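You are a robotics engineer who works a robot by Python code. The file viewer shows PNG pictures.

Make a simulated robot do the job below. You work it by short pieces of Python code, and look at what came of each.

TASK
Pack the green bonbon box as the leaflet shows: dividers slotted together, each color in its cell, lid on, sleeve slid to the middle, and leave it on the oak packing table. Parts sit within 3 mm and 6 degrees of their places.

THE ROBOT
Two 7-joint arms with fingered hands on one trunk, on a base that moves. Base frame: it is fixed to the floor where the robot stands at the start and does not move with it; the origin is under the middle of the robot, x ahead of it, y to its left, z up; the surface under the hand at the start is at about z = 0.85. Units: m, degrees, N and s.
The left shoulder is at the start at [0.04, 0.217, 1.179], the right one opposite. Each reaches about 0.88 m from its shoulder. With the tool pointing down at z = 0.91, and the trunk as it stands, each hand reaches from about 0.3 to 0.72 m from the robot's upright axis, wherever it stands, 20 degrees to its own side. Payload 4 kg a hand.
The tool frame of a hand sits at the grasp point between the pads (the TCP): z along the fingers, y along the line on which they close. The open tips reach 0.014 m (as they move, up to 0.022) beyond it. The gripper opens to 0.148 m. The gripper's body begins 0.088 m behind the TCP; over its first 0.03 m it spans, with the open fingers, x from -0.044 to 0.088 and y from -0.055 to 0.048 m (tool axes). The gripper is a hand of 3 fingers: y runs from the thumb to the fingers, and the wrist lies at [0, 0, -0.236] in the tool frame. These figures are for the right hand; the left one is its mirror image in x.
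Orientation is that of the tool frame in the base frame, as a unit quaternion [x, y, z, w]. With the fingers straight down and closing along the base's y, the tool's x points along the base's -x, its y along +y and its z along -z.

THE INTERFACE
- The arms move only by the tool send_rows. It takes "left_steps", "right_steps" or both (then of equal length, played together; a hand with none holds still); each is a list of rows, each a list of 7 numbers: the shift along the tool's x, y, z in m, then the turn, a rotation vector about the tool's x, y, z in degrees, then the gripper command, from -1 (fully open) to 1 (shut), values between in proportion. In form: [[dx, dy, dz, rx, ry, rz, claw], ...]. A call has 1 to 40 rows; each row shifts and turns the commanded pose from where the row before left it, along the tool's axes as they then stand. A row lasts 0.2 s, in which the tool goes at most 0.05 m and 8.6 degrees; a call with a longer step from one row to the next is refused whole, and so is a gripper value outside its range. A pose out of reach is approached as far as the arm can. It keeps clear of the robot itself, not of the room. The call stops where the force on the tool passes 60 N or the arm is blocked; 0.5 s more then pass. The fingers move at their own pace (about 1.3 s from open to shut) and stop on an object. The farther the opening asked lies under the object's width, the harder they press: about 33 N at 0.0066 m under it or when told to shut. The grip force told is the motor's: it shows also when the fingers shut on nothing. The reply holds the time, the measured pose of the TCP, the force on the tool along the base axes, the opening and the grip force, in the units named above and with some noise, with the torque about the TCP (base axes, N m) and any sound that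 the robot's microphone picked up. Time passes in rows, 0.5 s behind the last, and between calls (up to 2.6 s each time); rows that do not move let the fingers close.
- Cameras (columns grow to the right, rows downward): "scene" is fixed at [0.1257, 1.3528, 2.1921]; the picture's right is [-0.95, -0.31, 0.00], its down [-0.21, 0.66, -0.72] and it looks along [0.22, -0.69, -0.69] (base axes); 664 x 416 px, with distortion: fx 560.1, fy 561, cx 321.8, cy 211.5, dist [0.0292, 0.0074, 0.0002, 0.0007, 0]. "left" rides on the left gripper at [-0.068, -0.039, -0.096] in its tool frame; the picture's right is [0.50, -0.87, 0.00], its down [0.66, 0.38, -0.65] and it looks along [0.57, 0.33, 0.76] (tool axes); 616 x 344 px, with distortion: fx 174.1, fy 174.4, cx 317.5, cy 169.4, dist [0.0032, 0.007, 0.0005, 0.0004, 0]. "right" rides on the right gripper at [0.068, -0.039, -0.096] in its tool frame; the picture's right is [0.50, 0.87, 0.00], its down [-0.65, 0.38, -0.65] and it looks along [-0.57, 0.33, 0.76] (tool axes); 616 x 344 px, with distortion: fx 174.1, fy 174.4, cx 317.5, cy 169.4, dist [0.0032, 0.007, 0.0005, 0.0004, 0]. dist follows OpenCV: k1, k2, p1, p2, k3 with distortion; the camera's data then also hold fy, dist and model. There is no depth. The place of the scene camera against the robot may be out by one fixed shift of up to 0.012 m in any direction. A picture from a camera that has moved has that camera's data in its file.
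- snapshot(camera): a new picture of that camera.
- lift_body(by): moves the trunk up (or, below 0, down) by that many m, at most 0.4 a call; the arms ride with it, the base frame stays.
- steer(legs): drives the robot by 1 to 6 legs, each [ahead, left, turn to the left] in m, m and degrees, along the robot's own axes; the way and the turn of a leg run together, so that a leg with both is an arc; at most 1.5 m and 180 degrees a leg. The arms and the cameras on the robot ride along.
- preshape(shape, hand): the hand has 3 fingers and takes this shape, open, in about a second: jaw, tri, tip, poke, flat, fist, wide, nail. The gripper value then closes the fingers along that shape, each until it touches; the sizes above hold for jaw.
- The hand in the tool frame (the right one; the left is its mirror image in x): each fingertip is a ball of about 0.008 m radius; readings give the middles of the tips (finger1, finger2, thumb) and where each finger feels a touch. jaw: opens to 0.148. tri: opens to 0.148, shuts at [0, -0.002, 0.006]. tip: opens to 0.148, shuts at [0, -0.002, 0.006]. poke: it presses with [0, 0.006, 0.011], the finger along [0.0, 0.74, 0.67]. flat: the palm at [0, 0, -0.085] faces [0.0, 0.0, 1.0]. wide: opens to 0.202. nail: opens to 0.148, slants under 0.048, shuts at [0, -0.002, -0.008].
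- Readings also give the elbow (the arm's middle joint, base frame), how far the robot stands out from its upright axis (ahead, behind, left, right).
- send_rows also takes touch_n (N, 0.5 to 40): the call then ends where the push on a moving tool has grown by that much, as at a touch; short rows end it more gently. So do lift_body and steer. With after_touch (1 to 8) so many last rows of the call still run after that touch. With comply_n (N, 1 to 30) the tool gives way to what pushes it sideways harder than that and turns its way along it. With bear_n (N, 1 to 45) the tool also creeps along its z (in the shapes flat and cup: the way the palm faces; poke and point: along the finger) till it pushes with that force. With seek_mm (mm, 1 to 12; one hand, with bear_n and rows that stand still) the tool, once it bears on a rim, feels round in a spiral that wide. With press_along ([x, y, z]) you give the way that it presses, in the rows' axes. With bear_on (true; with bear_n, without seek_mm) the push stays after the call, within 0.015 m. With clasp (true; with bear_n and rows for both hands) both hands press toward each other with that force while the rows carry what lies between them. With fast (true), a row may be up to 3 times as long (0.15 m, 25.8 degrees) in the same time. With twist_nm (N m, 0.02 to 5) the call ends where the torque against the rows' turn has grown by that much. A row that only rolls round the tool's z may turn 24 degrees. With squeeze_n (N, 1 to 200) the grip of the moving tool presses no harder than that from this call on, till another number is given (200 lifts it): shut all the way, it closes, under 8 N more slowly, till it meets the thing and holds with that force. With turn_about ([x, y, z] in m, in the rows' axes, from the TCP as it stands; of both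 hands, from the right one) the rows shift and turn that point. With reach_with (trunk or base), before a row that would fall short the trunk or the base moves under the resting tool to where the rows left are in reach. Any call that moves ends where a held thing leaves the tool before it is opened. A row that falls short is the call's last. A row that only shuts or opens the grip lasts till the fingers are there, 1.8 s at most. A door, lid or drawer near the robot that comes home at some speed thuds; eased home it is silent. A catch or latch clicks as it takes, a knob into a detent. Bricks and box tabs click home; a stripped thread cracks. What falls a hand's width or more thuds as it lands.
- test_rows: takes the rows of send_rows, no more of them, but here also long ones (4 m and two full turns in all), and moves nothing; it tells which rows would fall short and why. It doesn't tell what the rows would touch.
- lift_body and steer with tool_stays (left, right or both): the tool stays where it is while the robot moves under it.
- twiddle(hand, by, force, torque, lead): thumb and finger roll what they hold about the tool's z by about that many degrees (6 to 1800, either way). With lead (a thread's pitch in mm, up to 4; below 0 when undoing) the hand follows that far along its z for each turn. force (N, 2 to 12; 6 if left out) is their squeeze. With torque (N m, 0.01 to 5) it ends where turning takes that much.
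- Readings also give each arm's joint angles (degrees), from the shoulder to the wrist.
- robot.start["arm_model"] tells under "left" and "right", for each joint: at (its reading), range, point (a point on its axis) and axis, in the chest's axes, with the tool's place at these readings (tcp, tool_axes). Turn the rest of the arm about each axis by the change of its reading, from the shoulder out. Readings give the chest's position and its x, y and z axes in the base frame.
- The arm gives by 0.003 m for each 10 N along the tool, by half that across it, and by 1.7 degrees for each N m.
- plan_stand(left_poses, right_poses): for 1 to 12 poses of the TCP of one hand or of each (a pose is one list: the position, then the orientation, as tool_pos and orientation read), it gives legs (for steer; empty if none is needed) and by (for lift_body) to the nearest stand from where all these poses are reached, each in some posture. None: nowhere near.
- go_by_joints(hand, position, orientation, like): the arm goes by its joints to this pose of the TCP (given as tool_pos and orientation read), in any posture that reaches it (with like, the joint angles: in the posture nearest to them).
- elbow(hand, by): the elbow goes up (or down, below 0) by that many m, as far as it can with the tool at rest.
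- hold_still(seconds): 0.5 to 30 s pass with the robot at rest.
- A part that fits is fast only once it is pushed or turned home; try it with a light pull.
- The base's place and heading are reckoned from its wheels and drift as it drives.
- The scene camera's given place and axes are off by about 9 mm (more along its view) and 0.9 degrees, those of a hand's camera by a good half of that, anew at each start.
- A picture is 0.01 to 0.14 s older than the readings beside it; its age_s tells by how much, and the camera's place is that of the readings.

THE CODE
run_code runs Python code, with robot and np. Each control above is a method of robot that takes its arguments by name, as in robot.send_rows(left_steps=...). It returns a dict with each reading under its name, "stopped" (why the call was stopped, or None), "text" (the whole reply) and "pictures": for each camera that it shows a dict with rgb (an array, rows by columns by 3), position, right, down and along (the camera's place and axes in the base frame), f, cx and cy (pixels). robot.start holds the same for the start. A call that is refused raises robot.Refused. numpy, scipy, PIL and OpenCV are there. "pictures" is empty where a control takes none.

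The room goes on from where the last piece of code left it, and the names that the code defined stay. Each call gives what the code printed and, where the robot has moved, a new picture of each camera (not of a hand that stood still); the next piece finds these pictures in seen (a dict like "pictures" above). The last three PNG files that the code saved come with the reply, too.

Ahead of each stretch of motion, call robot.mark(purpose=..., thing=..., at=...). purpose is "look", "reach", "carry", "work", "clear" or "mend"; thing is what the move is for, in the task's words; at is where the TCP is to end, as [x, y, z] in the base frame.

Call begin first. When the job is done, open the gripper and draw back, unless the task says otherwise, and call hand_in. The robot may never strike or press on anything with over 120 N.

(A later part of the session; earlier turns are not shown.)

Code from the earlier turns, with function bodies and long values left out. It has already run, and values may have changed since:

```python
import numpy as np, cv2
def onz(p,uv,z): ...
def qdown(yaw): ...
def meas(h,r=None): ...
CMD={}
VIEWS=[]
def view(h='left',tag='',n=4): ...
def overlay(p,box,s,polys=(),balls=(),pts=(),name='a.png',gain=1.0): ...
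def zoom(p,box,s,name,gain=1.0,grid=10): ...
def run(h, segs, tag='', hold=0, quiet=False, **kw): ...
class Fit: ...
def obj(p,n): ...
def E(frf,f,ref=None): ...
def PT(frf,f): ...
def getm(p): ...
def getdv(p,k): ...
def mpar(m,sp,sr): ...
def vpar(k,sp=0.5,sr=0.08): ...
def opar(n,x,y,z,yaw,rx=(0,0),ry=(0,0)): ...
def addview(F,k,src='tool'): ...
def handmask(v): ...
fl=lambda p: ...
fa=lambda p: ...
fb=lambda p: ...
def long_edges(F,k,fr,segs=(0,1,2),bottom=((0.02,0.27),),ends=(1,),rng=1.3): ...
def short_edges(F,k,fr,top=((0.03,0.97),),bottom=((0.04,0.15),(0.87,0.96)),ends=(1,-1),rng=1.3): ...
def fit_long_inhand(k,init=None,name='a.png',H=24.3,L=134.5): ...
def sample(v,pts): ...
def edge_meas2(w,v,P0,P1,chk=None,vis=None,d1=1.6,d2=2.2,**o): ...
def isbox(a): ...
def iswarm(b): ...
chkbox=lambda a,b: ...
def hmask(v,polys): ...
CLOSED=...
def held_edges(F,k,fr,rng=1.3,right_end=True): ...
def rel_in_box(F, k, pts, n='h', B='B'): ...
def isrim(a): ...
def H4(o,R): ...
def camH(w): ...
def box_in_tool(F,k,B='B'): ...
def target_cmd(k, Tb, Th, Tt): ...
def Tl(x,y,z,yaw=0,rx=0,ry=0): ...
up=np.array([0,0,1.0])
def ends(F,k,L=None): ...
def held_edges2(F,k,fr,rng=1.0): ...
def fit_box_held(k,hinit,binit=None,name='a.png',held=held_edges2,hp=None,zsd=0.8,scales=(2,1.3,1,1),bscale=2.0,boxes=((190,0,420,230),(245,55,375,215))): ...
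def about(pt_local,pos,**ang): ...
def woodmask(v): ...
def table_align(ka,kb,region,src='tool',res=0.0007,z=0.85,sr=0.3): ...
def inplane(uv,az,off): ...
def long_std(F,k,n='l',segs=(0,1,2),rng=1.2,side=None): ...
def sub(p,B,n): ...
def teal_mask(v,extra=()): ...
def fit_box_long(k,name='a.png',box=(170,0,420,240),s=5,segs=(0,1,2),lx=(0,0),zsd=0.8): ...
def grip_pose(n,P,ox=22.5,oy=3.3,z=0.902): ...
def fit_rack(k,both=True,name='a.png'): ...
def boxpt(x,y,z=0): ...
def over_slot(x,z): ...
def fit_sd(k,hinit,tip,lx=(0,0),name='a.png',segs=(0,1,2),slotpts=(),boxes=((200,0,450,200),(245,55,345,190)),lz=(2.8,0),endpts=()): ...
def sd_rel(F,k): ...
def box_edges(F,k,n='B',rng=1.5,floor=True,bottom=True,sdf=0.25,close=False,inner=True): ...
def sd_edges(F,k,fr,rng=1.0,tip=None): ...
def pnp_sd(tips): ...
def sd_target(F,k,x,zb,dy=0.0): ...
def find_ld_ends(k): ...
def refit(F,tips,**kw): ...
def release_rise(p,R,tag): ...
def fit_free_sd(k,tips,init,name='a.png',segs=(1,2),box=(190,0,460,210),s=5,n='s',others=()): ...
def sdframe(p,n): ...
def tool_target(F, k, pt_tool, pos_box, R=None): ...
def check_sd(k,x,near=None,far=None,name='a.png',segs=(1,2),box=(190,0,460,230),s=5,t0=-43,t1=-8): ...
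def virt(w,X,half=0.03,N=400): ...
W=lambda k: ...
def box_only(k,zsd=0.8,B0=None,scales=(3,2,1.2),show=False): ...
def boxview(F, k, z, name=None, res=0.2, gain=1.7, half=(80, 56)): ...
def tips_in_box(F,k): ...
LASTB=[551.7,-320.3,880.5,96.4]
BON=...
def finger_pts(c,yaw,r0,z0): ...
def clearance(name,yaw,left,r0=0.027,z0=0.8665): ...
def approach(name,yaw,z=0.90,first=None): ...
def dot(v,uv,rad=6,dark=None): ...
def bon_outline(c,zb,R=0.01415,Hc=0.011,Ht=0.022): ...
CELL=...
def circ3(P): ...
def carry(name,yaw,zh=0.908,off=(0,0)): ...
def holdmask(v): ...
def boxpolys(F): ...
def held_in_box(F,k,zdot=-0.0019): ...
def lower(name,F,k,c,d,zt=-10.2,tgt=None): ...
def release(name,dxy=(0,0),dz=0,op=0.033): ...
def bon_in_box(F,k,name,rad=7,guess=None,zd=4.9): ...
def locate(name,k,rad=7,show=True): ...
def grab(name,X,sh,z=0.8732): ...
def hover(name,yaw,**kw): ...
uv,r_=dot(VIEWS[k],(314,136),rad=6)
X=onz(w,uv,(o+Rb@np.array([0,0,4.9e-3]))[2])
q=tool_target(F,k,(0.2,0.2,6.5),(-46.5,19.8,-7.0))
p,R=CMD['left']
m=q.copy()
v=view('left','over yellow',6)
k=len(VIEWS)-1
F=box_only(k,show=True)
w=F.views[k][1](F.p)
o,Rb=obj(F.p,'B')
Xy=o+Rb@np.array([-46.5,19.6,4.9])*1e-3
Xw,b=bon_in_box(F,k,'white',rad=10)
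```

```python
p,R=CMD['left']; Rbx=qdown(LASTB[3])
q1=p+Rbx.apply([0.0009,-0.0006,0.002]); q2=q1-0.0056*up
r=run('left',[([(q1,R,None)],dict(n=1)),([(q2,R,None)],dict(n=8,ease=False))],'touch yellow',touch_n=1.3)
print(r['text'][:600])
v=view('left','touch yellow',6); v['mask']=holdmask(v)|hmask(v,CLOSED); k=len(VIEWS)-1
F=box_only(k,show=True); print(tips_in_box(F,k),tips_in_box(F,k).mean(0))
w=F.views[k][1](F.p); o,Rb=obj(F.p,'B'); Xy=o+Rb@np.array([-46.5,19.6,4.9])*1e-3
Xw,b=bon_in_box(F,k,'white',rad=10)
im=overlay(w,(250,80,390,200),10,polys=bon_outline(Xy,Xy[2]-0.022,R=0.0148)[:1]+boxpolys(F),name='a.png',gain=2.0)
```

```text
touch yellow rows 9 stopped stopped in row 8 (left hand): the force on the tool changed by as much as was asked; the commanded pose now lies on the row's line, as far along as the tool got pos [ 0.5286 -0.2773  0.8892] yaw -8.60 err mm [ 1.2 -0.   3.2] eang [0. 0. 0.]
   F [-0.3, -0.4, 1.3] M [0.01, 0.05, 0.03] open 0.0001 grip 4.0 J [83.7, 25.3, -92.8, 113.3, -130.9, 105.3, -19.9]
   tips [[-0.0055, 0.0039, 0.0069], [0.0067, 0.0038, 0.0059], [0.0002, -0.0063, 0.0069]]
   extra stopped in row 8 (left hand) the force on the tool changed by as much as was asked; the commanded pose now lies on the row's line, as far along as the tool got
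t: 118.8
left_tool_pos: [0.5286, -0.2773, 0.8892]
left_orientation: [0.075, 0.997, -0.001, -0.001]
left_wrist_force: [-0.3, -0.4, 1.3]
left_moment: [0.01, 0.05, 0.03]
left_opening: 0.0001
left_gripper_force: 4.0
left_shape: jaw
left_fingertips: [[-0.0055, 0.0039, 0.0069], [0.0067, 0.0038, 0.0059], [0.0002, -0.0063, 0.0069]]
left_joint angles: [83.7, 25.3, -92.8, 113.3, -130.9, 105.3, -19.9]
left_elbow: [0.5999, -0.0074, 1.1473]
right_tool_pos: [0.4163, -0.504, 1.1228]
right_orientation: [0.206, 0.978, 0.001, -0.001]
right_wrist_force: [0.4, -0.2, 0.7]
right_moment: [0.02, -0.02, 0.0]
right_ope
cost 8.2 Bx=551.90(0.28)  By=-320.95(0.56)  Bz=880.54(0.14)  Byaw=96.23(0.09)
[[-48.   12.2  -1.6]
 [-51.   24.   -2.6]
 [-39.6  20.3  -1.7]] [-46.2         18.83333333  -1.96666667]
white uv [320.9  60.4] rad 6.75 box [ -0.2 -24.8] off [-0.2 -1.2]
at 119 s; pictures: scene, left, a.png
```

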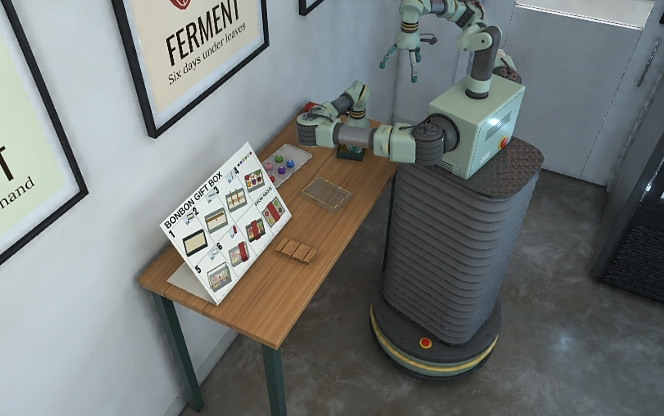

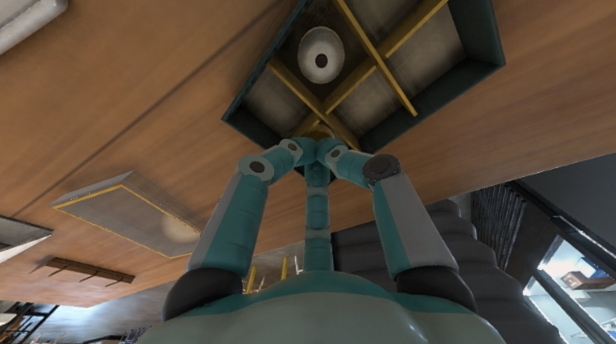

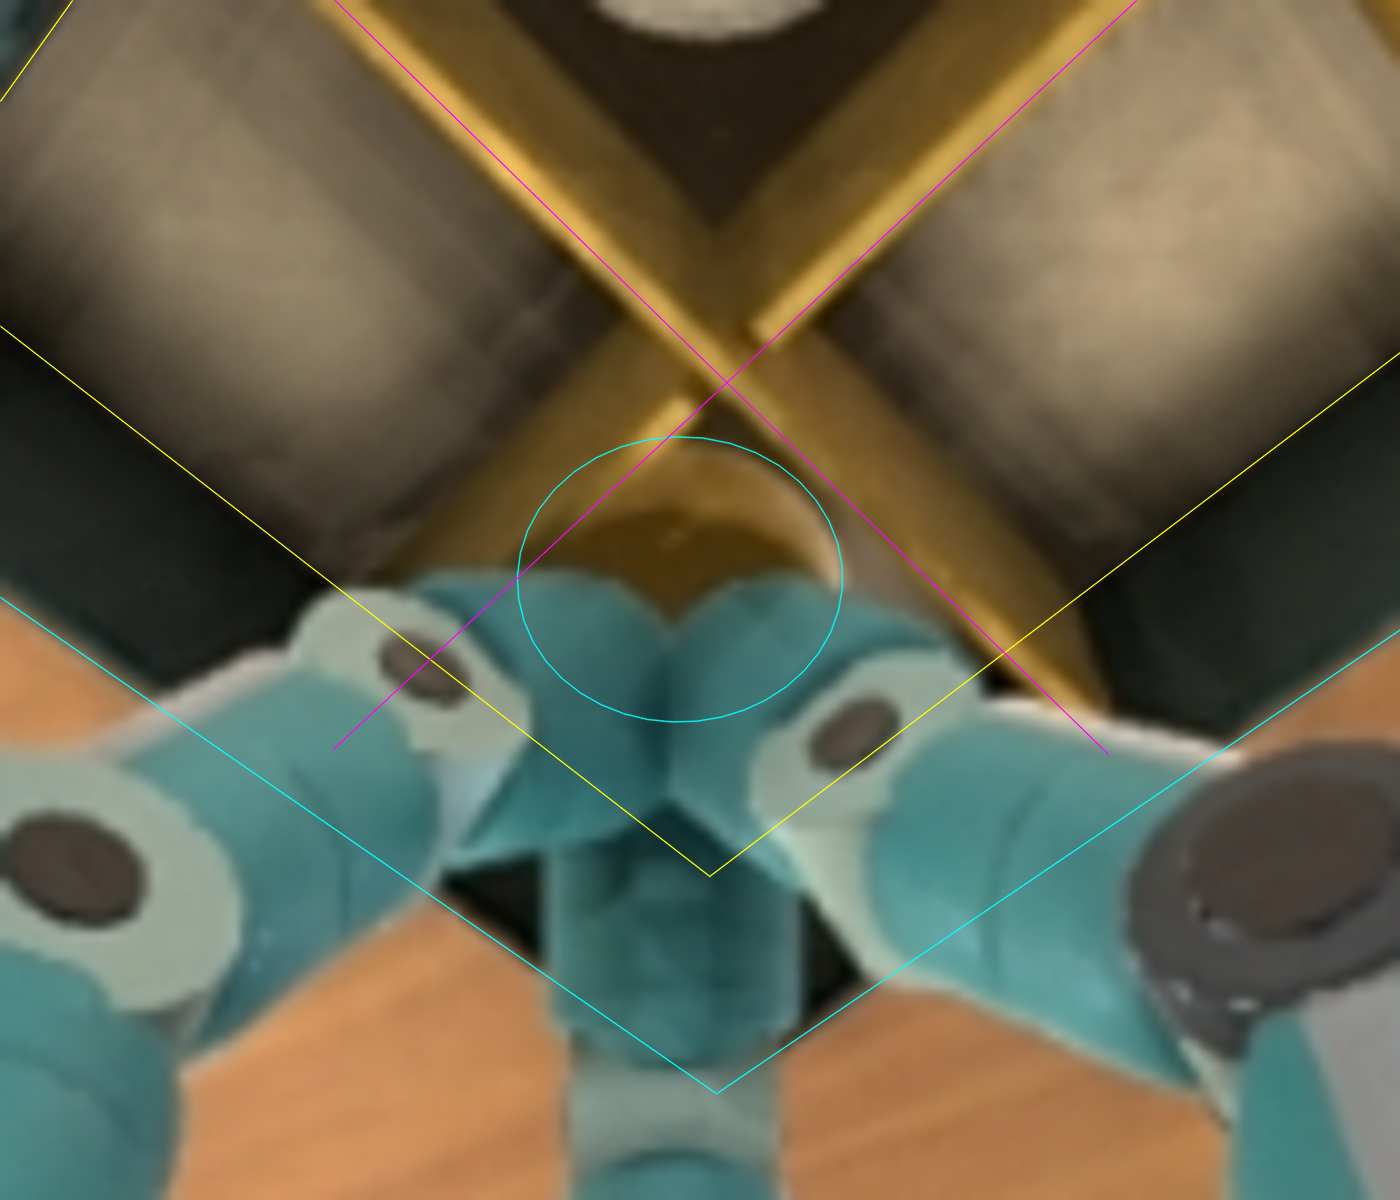

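```python
p,R=CMD['left']
q1=p+Rbx.apply([0.0002,0.0040,0.0])
r=run('left',[([(q1,R,None)],dict(n=4,ease=False))],'slide yellow',bear_n=2,hold=1)
v=view('left','slid yellow',6); v['mask']=holdmask(v)|hmask(v,CLOSED); k=len(VIEWS)-1
F=box_only(k,show=True); print(tips_in_box(F,k),tips_in_box(F,k).mean(0))
w=F.views[k][1](F.p); o,Rb=obj(F.p,'B'); Xy=o+Rb@np.array([-46.2,23.4,4.9])*1e-3
Xw,b=bon_in_box(F,k,'white',rad=10)
im=overlay(w,(250,80,390,200),10,polys=bon_outline(Xy,Xy[2]-0.022,R=0.0148)[:1]+boxpolys(F),name='a.png',gain=2.0)
```

```text
slide yellow rows 5 stopped None pos [ 0.5253 -0.2767  0.8876] yaw -8.60 err mm [ 0.7  1.2 -1.6] eang [-0.01 -0.11  0.  ]
   F [1.2, 0.3, 2.8] M [0.01, -0.05, -0.03] open 0.0001 grip 4.1 J [83.6, 25.2, -92.8, 114.0, -131.2, 105.4, -19.0]
   tips [[-0.0056, 0.0033, 0.0051], [0.0067, 0.0038, 0.0059], [0.0002, -0.0063, 0.0069]]
cost 6.7 Bx=552.14(0.28)  By=-320.46(0.64)  Bz=879.18(0.12)  Byaw=96.26(0.09)
[[-47.7  15.7  -3.1]
 [-51.4  27.5  -2.3]
 [-39.9  23.8  -1.4]] [-46.33333333  22.33333333  -2.26666667]
white uv [317.2  55. ] rad 6.93 box [ -0.2 -24.7] off [-0.2 -1.1]
at 120 s; pictures: scene, left, a.png
```

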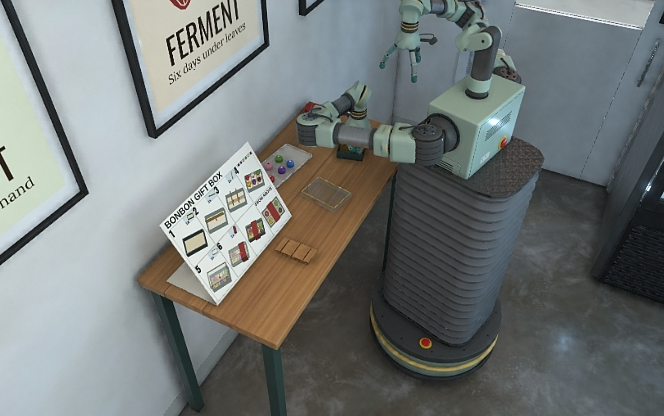

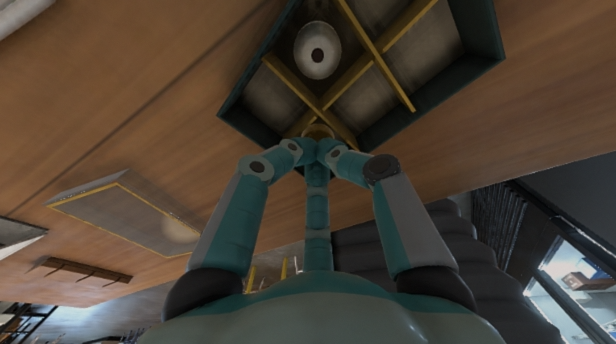

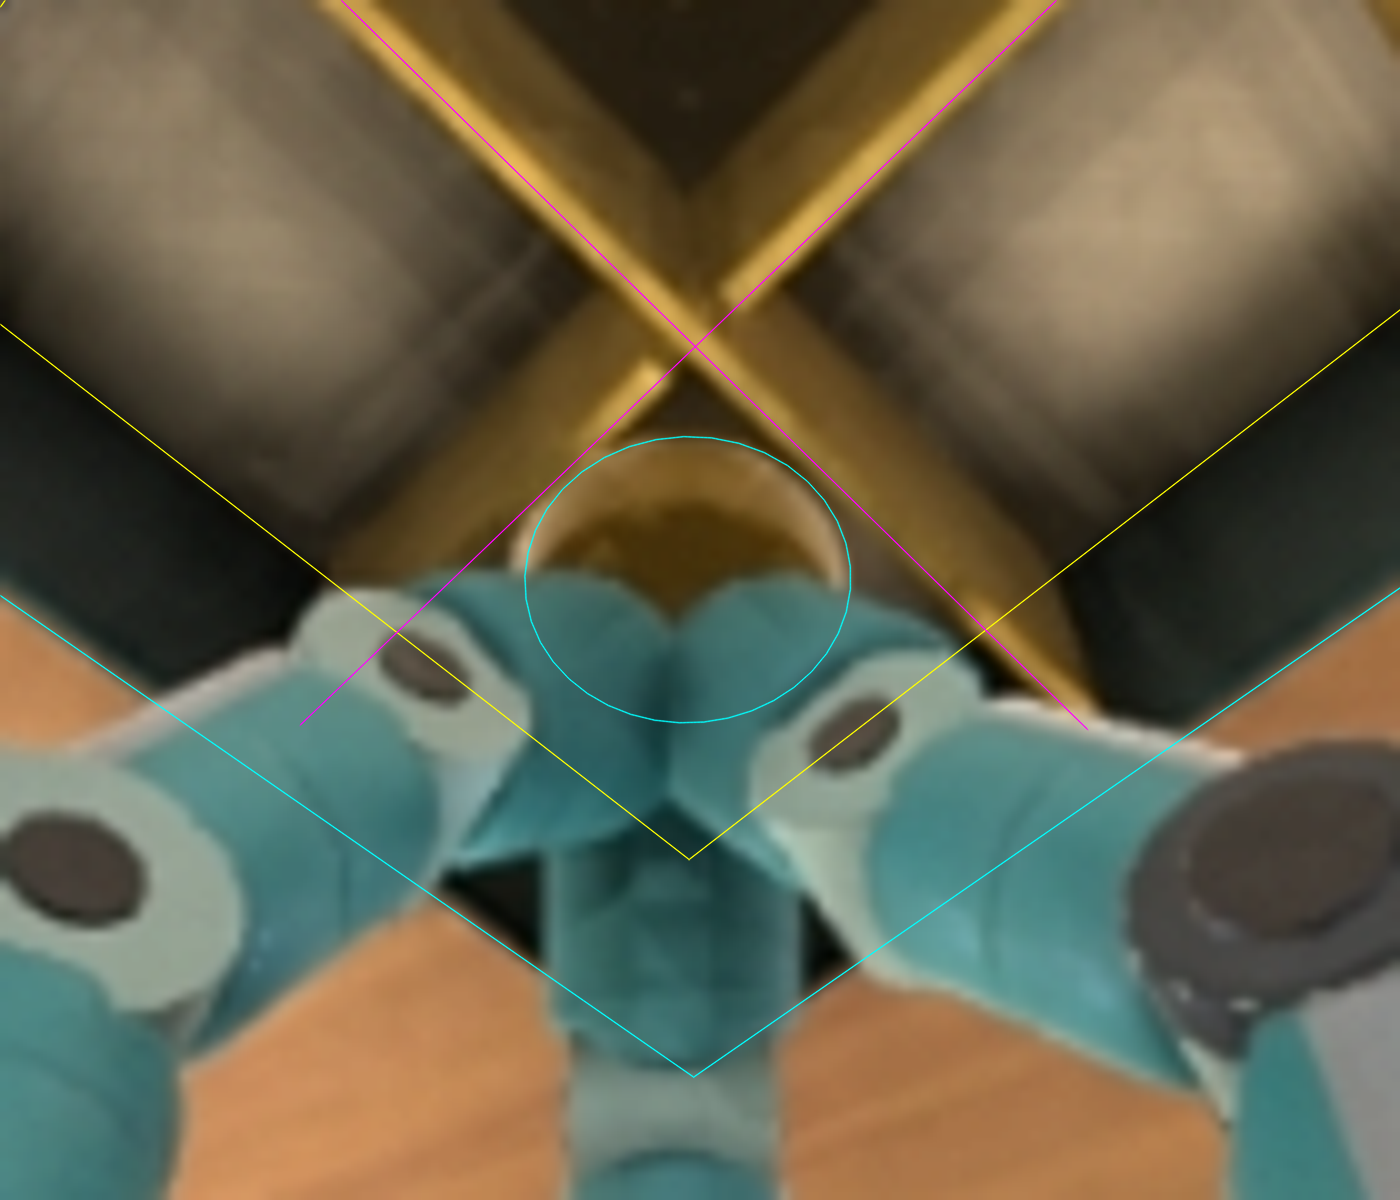

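```python
BON['green']=np.array([0.7925,-0.1582]); BON['purple']=np.array([0.758,-0.1003]); BON['red']=np.array([0.7783,-0.0413])
left=['green','purple','red','brown','pink','blue']
print([(y,round(clearance('green',y,left,z0=0.864),1)) for y in range(-100,-39,5)])
p,R=CMD['left']
k=approach('green',-75,z=0.897,first=p+0.020*up)
X,sh=locate('green',k)
```

```text
[(-100, np.float64(-0.7)), (-95, np.float64(0.4)), (-90, np.float64(2.1)), (-85, np.float64(3.3)), (-80, np.float64(3.0)), (-75, np.float64(3.0)), (-70, np.float64(2.1)), (-65, np.float64(1.4)), (-60, np.float64(0.8)), (-55, np.float64(0.4)), (-50, np.float64(0.2)), (-45, np.float64(0.2)), (-40, np.float64(0.3))]
above green rows 15 stopped None pos [ 0.7915 -0.1576  0.8953] yaw -74.63 err mm [-1.   0.6 -1.7] eang [0.07 0.09 0.37]
   F [-0.1, 0.2, 0.5] M [0.03, 0.02, -0.04] open 0.0369 grip 0.1 J [92.7, 33.5, -106.1, 64.7, -109.3, 92.8, -138.6]
   tips [[-0.0238, 0.0143, 0.0054], [0.0224, 0.0131, 0.0054], [-0.0003, -0.0271, 0.0062]]
green uv [316.1 146.2] rad 3.69 at [ 0.7928 -0.1579  0.875 ] shift mm [ 1.8 -0.4]
at 123 s; pictures: scene, left, a.png
```

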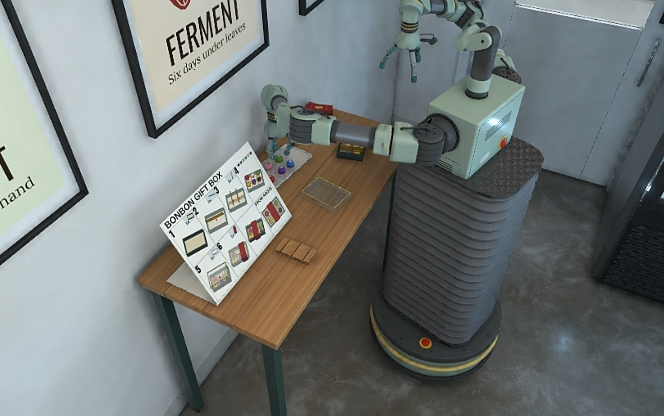

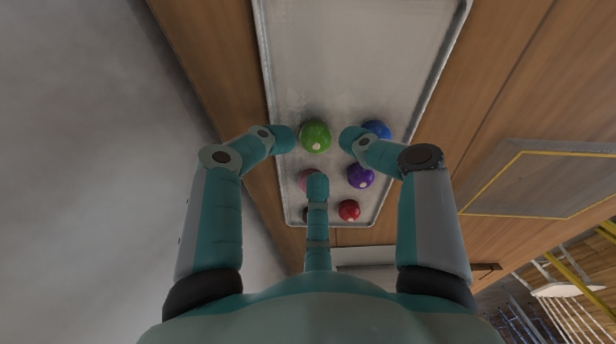

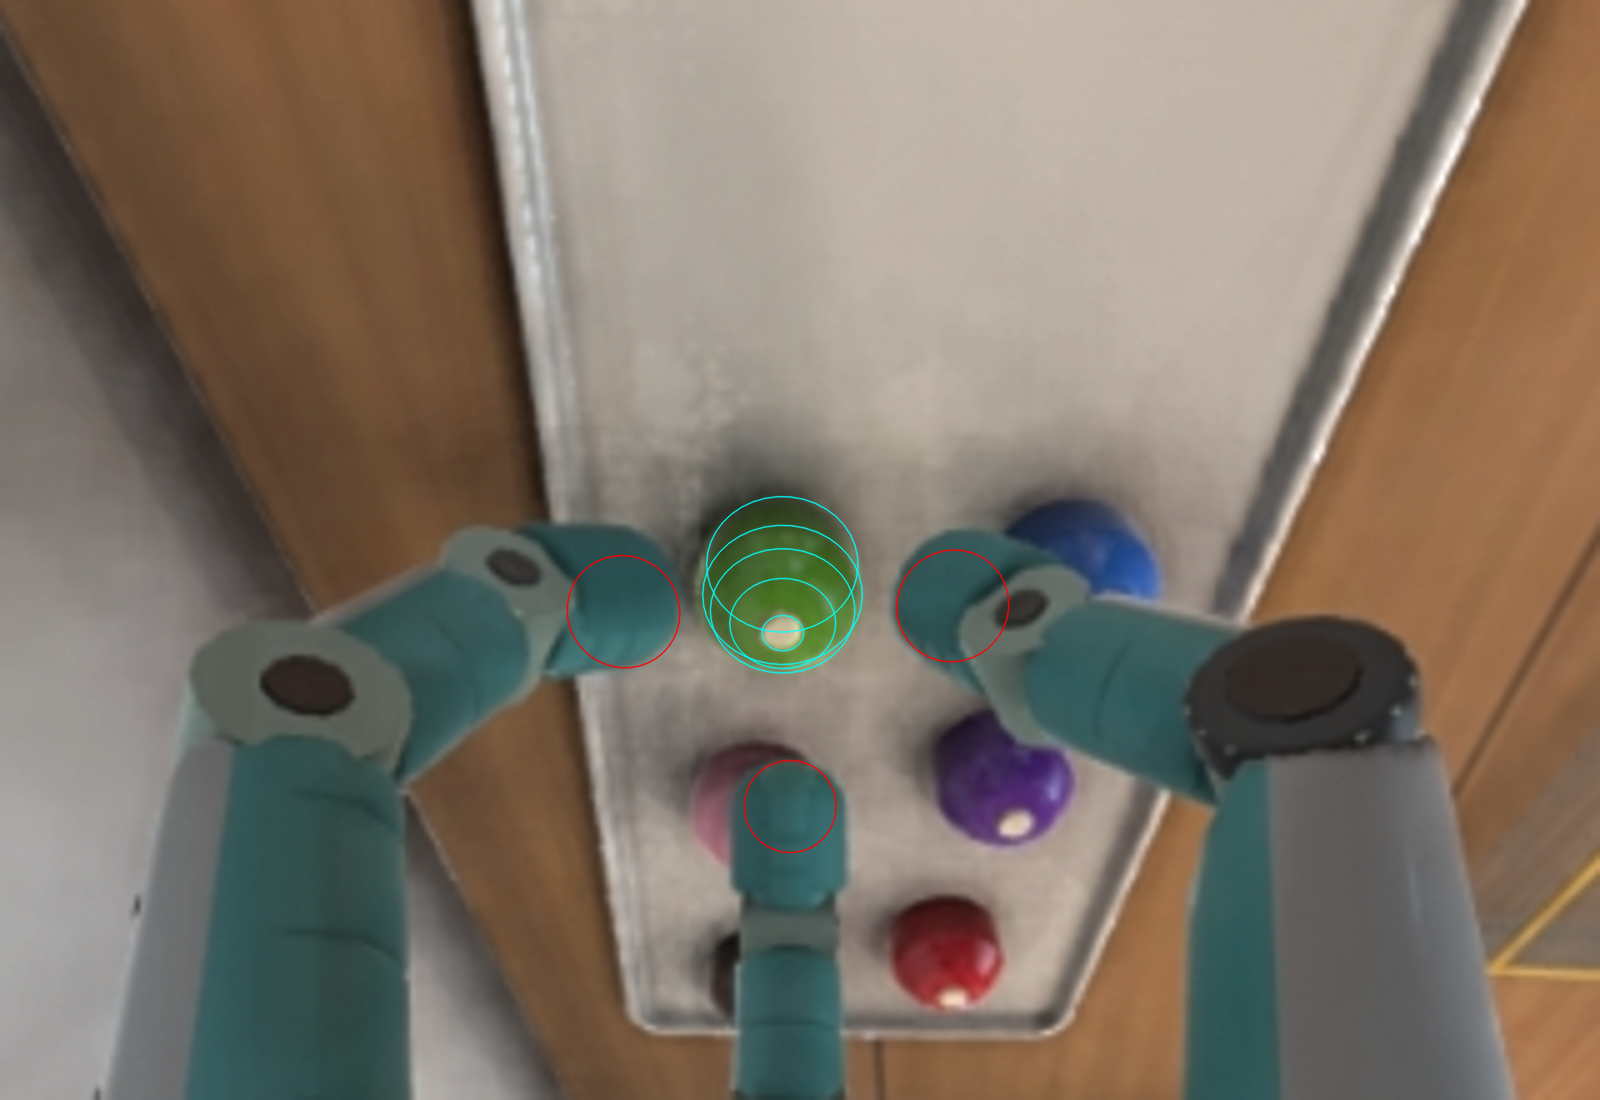

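```python
ok=grab('green',X,sh,z=0.8707)
v=VIEWS[-1]; uv,rad=dot(v,(318,164.5),rad=8); print('dot',uv,rad)
if ok and uv[1]>163.4:
    F,k,c,d=hover('green',-68.6,zh=0.907)
```

```text
aim [ 0.7938 -0.1583  0.8707]
grab green rows 6 stopped None pos [ 0.792  -0.1569  0.8699] yaw -75.14 err mm [-1.8  1.4 -0.8] eang [ 0.07  0.09 -0.14]
   F [0.7, 0.5, -0.6] M [-0.03, 0.0, 0.0] open 0.0264 grip 4.2 J [89.9, 33.1, -105.9, 63.6, -109.5, 90.1, -138.3]
   tips [[-0.0191, 0.0103, 0.0056], [0.017, 0.0099, 0.0059], [0.0001, -0.0199, 0.0051]]
   extra left_mean force [-0.01, -0.18, 0.33]
   extra left_touch [[-0.013, 0.0076, 0.0062], [0.0119, 0.0059, 0.0059], [0.0001, -0.0139, 0.0058]]
   extra right_mean force [-0.02, -0.06, -0.17]
ok True
dot [316.77851758 165.34772809] 4.2435850875838526
carry green rows 14 stopped None pos [ 0.5776 -0.3656  0.9089] yaw -68.65 err mm [-1.8 -2.9  1.9] eang [-0.19  0.13 -0.05]
   F [-0.2, 0.2, -0.8] M [-0.01, 0.01, 0.01] open 0.0264 grip 4.4 J [91.0, 12.6, -99.5, 88.7, -118.3, 96.5, -88.3]
   tips [[-0.0191, 0.0103, 0.0056], [0.017, 0.0099, 0.0059], [0.0001, -0.0199, 0.0051]]
   extra left_touch [[-0.0132, 0.0076, 0.0069], [0.0124, 0.0052, 0.0057], [0.0002, -0.0146, 0.0058]]
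cost 5.4 Bx=551.56(0.36)  By=-320.89(0.20)  Bz=881.41(0.24)  Byaw=96.34(0.16)
[[ 63.1 -35.9 -21.9]
 [ 28.3 -26.1 -21.6]
 [ 52.3  -1.7 -22.5]]
circumcentre tool [-1.2  0.5] dot tool [ 1.9  2.3 -1.9] uv [316.49 165.65] rad 3.98 | box: cc [ 48.3 -21.8 -21.5] dot [ 44.8 -22.8 -29.4]
at 129 s; pictures: scene, left, a.png
```

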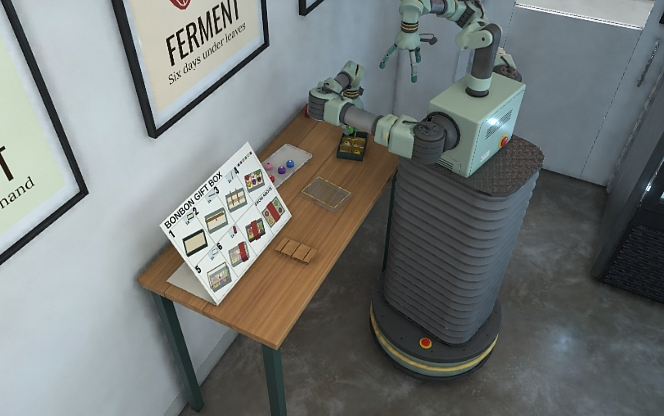

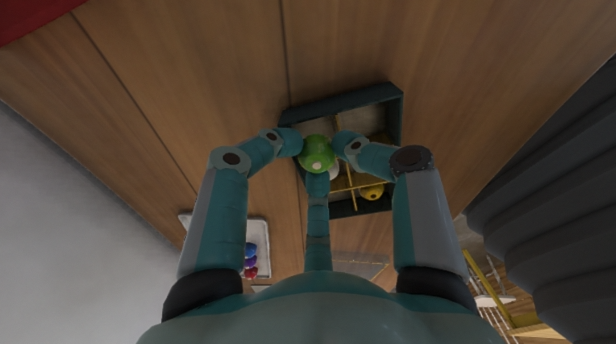

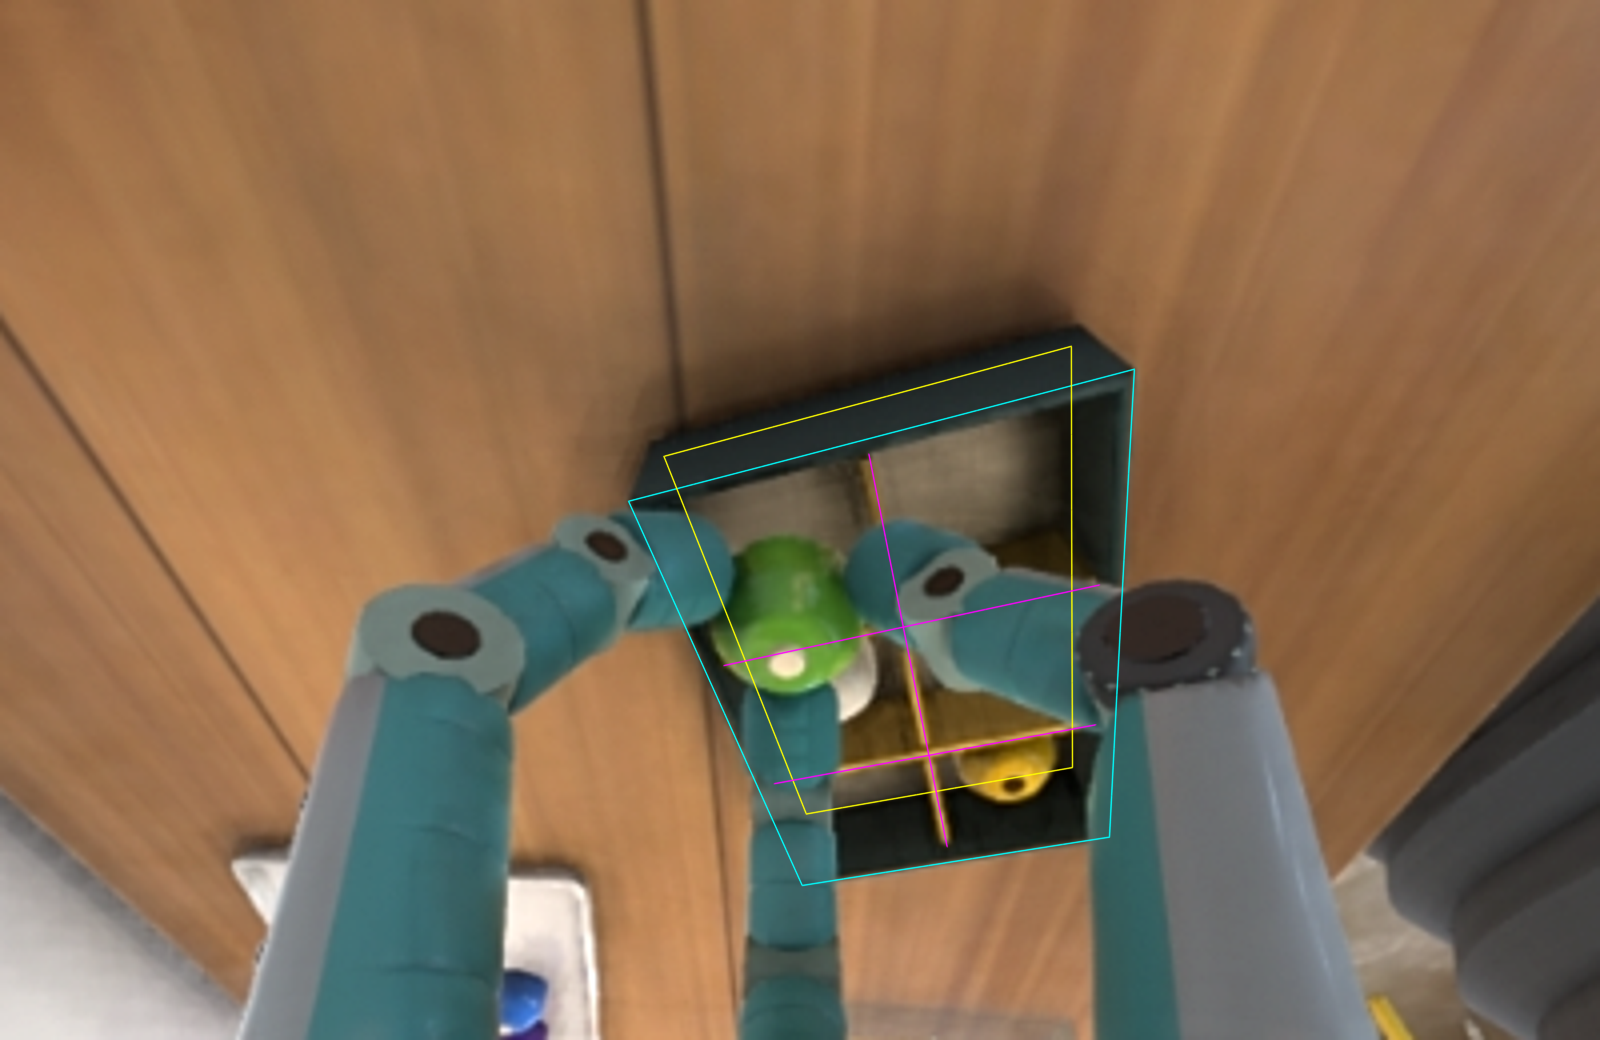

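```python
ZD=-0.0051
c,d=held_in_box(F,k,ZD)
def lower(name,F,k,c,d,zt=-10.2,tgt=None):
    pt=np.r_[(0.4*c+0.6*d[:2])*1000,6.0]; t=CELL[name] if tgt is None else tgt
    q=tool_target(F,k,pt,(t[0],t[1],zt)); p,R=CMD['left']; e=p-meas('left')[0]; q=q-0.4*e; print('shift mm',((q-p)*1000).round(1))
    m=q.copy(); m[2]=p[2]+(q[2]-p[2])*0.55; m2=q+0.0015*up
    r=run('left',[([(m,R,None)],dict(n=1)),([(m2,R,None)],dict(n=1)),([(q,R,None)],dict(n=1))],'lower '+name,hold=1)
    v=view('left','in mouth '+name,6); v['mask']=holdmask(v); k=len(VIEWS)-1
    F=box_only(k,show=True); print(tips_in_box(F,k)); c,d=held_in_box(F,k,ZD)
    Ti=np.linalg.inv(box_in_tool(F,k)); b=(Ti@np.r_[0.4*c+0.6*d[:2],0.006,1])[:3]*1000; print('held at',b.round(1),'to go',(np.array(t)-b[:2]).round(1))
    overlay(F.views[k][1](F.p),(170,0,470,260),5,polys=boxpolys(F),name='a.png',gain=1.6)
    return F,k,c,d,b
F,k,c,d,b=lower('green',F,k,c,d,tgt=(46.0,-23.4))
```

```text
circumcentre tool [-1.2  0.5] dot tool [-0.4  1.  -5.1] uv [316.49 165.65] rad 3.98 | box: cc [ 48.3 -21.8 -21.5] dot [ 47.4 -22.1 -32.6]
shift mm [  0.5   0.8 -10.6]
lower green rows 4 stopped None pos [ 0.5788 -0.3626  0.898 ] yaw -68.65 err mm [-1.2 -0.7  1.6] eang [-0.25  0.03 -0.05]
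   F [0.2, -0.6, 0.1] M [-0.01, 0.02, 0.0] open 0.0264 grip 4.2 J [90.0, 12.9, -100.0, 88.8, -118.9, 95.5, -87.9]
   tips [[-0.0191, 0.0103, 0.0056], [0.0169, 0.0088, 0.0053], [-0.0001, -0.021, 0.0058]]
   extra left_touch [[-0.0127, 0.0064, 0.0065], [0.0116, 0.0059, 0.0062], [0.0004, -0.0149, 0.0061]]
cost 3.3 Bx=552.25(0.32)  By=-320.06(0.17)  Bz=881.64(0.21)  Byaw=96.52(0.16)
[[ 61.1 -36.4 -10.8]
 [ 26.7 -25.7 -11. ]
 [ 50.7  -1.3 -10.6]]
circumcentre tool [-1.5 -0.4] dot tool [-0.4  0.3 -5.1] uv [317.33 165.27] rad 4.11 | box: cc [ 46.8 -21.5 -10.4] dot [ 45.5 -21.9 -21.5]
held at [ 46.1 -21.8 -10.4] to go [-0.1 -1.6]
at 131 s; pictures: scene, left, a.png
```

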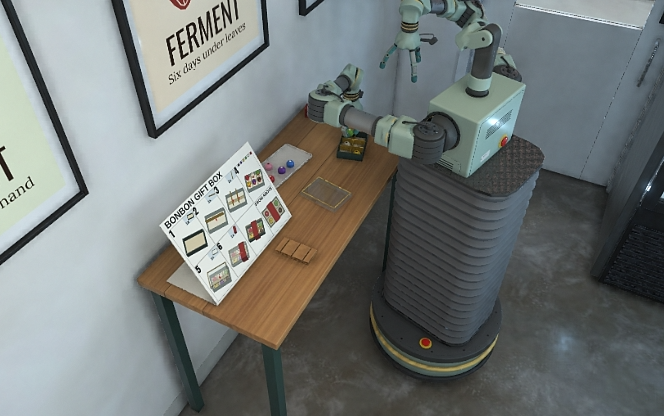

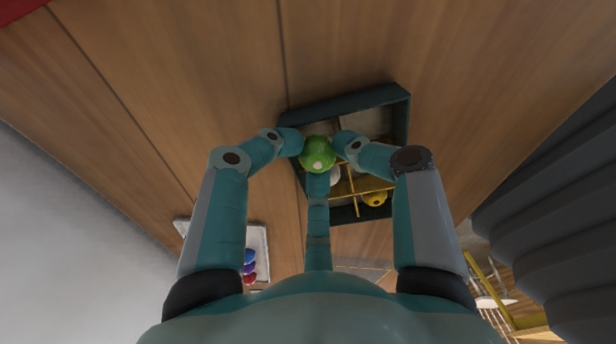

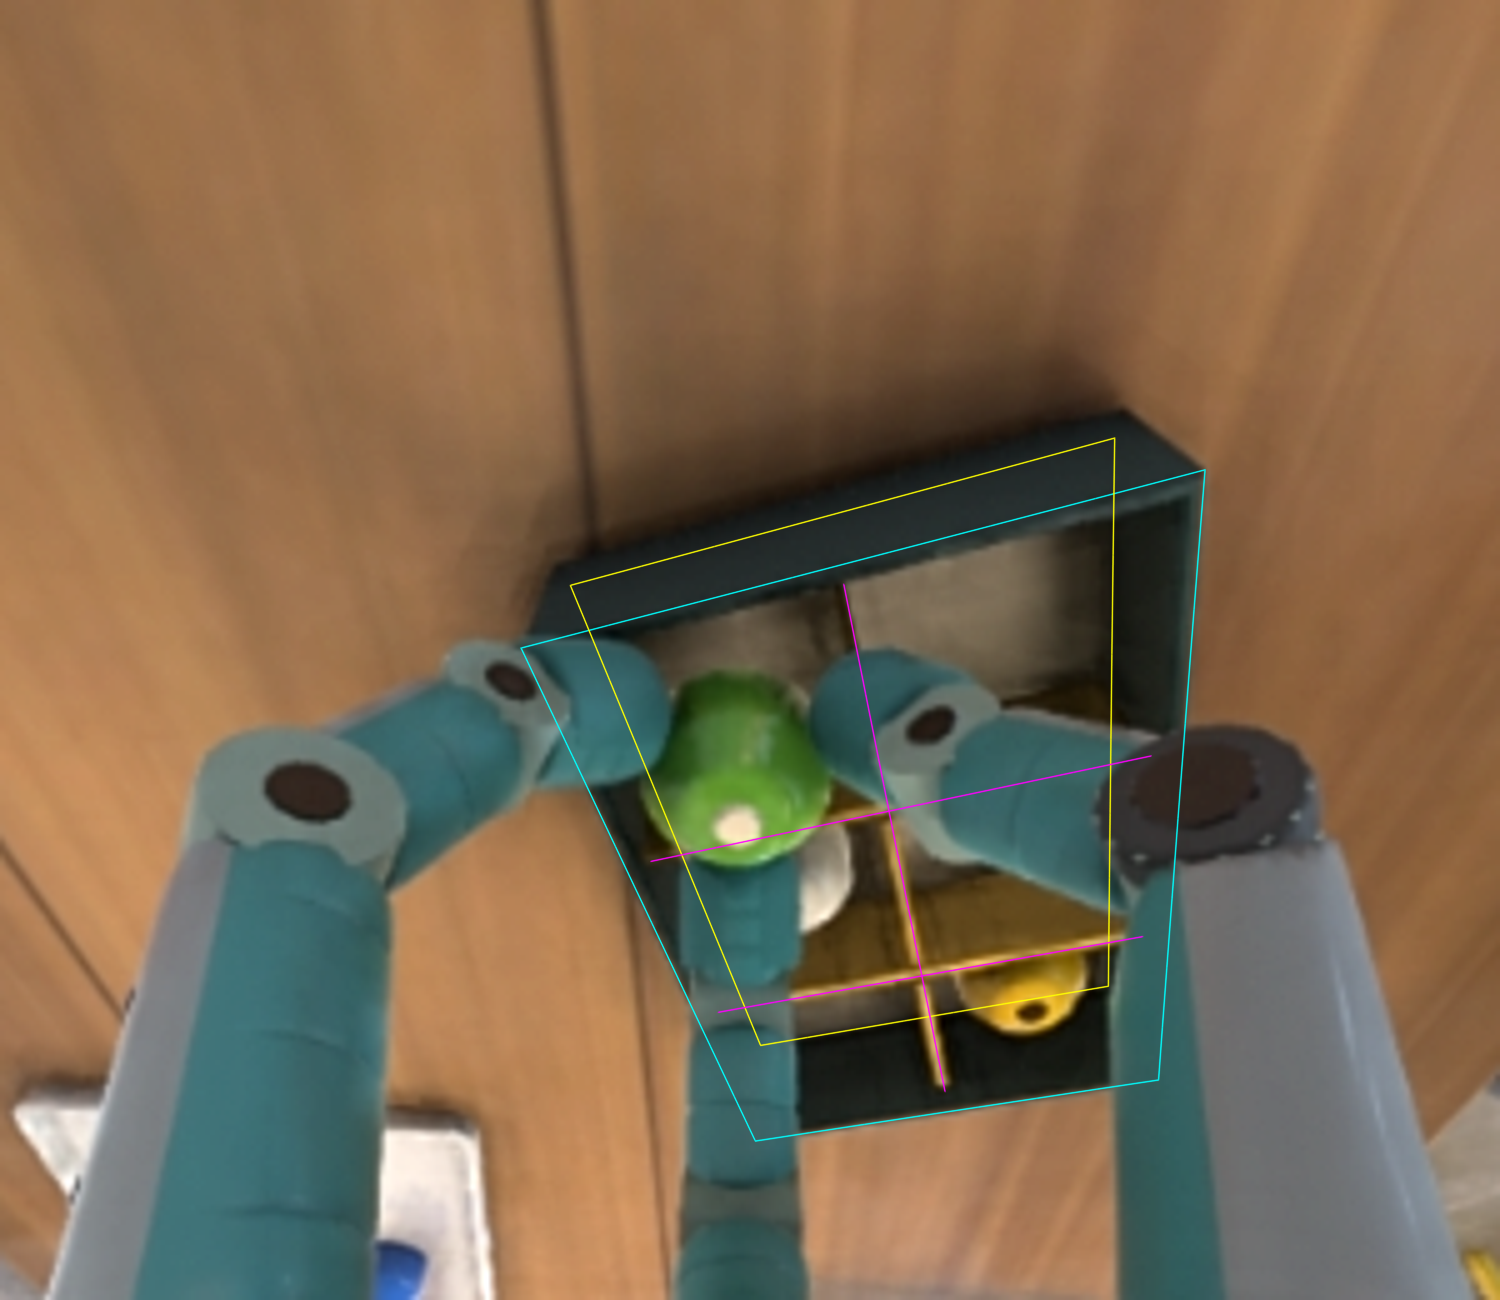

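```python
F,k=release('green',(0.0,-1.2),op=0.034)
X,b=bon_in_box(F,k,'green'); _=bon_in_box(F,k,'yellow',rad=5)
im=overlay(F.views[k][1](F.p),(240,70,420,230),8,polys=bon_outline(X,X[2]-0.022,R=0.0148)[:2]+boxpolys(F),name='a.png',gain=1.7)
```

```text
release green rows 4 stopped None pos [ 0.5801 -0.3617  0.8961] yaw -68.65 err mm [-1.   0.1 -0.3] eang [-0.25  0.03 -0.05]
   F [0.3, 0.5, -0.2] M [0.0, 0.04, 0.01] open 0.0324 grip 0.1 J [89.9, 13.0, -100.0, 88.6, -118.9, 95.4, -88.1]
   tips [[-0.0215, 0.012, 0.0061], [0.0213, 0.0119, 0.0061], [0.0006, -0.0252, 0.006]]
   extra left_mean force [-0.14, -0.11, -0.24]
   extra right_mean force [0.01, -0.28, -0.2]
cost 4.9 Bx=552.21(0.33)  By=-319.53(0.18)  Bz=880.46(0.22)  Byaw=96.49(0.17)
[[ 62.7 -40.1  -9.7]
 [ 21.3 -29.   -9.5]
 [ 50.9   1.5  -9.8]]
green uv [317.9 144.6] rad 3.57 box [ 46.3 -22.4] off [0.1 1.2]
yellow uv [378.2 204.3] rad 3.86 box [-48.7  23.2] off [-2.5 -0.4]
at 132 s; pictures: scene, left, a.png
```

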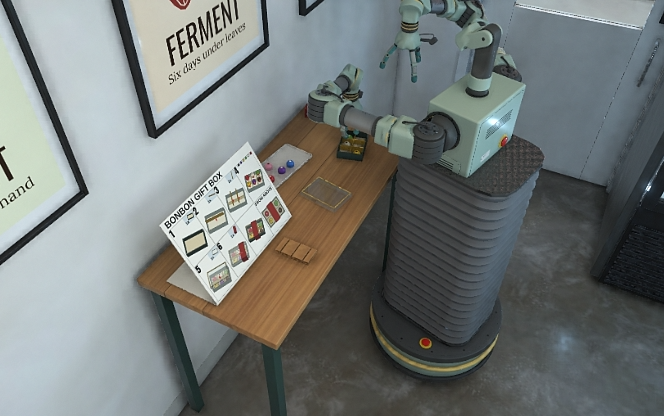

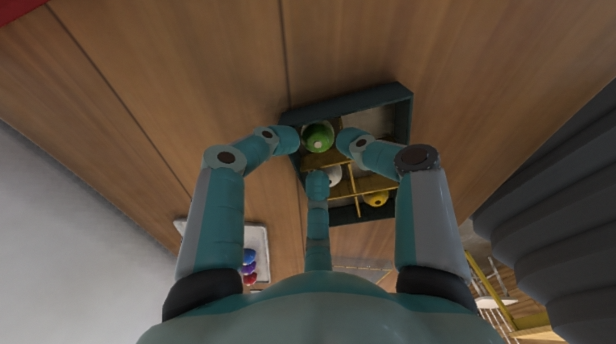

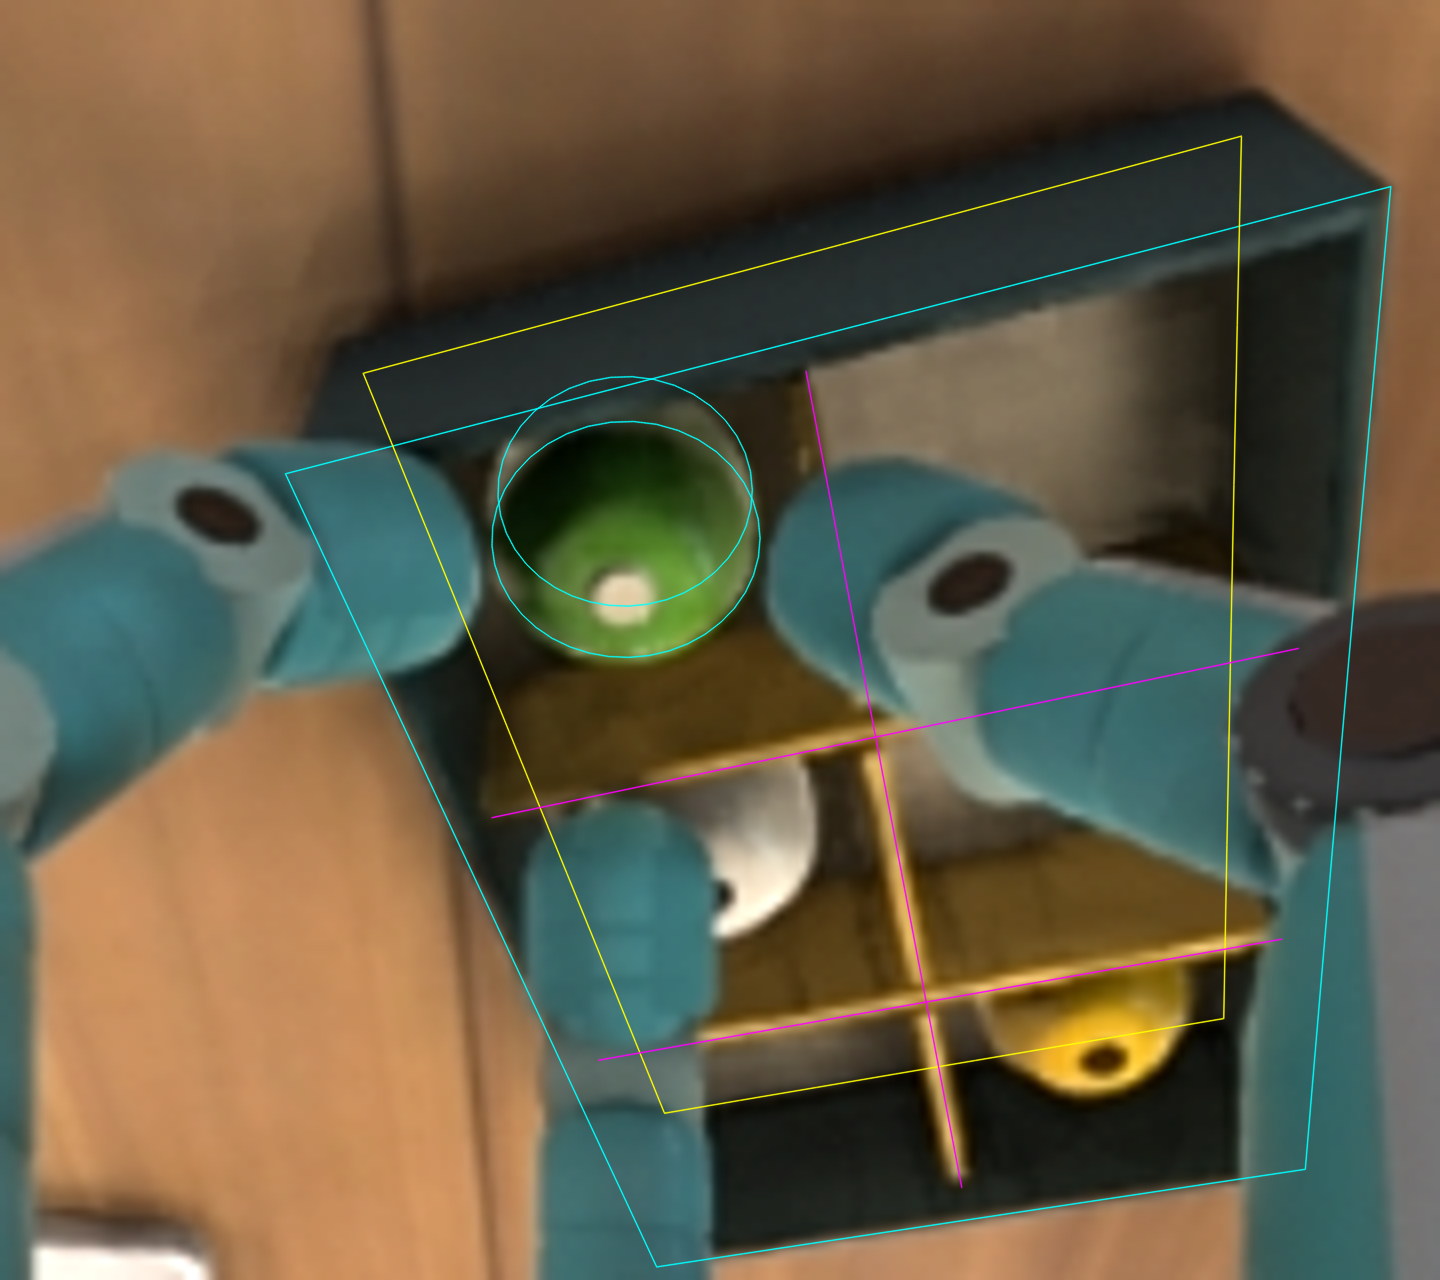

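```python
left=['purple','red','brown','pink','blue']
print([(y,round(float(clearance('purple',y,left,z0=0.864)),1)) for y in range(-100,-19,5)])
print([(y,round(float(clearance('red',y,['brown','pink','blue'],z0=0.864)),1)) for y in range(-100,-9,5)])
print([(y,round(float(clearance('brown',y,['pink','blue'],z0=0.864)),1)) for y in range(-100,31,5)])
uv,_=dot(VIEWS[k],(377.4,201.8),rad=4); o,Rb=obj(F.p,'B'); print(uv,Rb.T@(onz(F.views[k][1](F.p),uv,(o+Rb@np.array([0,0,4.9e-3]))[2])-o)*1000)
```

```text
[(-100, 4.1), (-95, 4.4), (-90, 4.9), (-85, 5.6), (-80, 6.1), (-75, 6.3), (-70, 7.1), (-65, 8.4), (-60, 6.0), (-55, 3.6), (-50, 1.2), (-45, -1.1), (-40, -3.3), (-35, -5.2), (-30, -6.6), (-25, -7.4), (-20, -7.6)]
[(-100, 6.2), (-95, 6.0), (-90, 5.4), (-85, 5.0), (-80, 4.8), (-75, 4.7), (-70, 4.9), (-65, 5.2), (-60, 5.8), (-55, 3.4), (-50, 1.2), (-45, -0.7), (-40, -2.3), (-35, -3.4), (-30, -3.9), (-25, -3.7), (-20, -2.9), (-15, -1.5), (-10, 0.2)]
[(-100, -5.2), (-95, -5.5), (-90, -5.7), (-85, -5.8), (-80, -5.8), (-75, -5.8), (-70, -5.8), (-65, -5.7), (-60, -5.6), (-55, -5.4), (-50, -4.9), (-45, -4.3), (-40, -3.4), (-35, -2.2), (-30, -0.9), (-25, 0.7), (-20, 2.2), (-15, 2.9), (-10, 1.2), (-5, -0.4), (0, -1.9), (5, -3.1), (10, -4.0), (15, -4.8), (20, -5.2), (25, -5.5), (30, -5.7)]
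[377.54299013 202.69076095] [-45.5493431   22.59438664   4.9       ]
at 132 s; pictures: none, as the robot has not moved
```

```python
p,R=CMD['left']
k=approach('purple',-66,z=0.897,first=p+0.014*up)
X,sh=locate('purple',k)
```

```text
above purple rows 14 stopped None pos [ 0.7577 -0.1     0.8956] yaw -65.92 err mm [-0.3  0.3 -1.4] eang [0.   0.   0.08]
   F [0.5, 0.0, 0.3] M [-0.03, 0.04, 0.01] open 0.037 grip 0.1 J [94.5, 45.0, -106.6, 81.4, -112.2, 91.9, -124.1]
   tips [[-0.0231, 0.0133, 0.0057], [0.0233, 0.013, 0.0062], [0.0001, -0.0272, 0.0057]]
purple uv [316.7 147.1] rad 3.91 at [ 0.7586 -0.0989  0.875 ] shift mm [1.5 1.1]
at 136 s; pictures: scene, left, a.png
```

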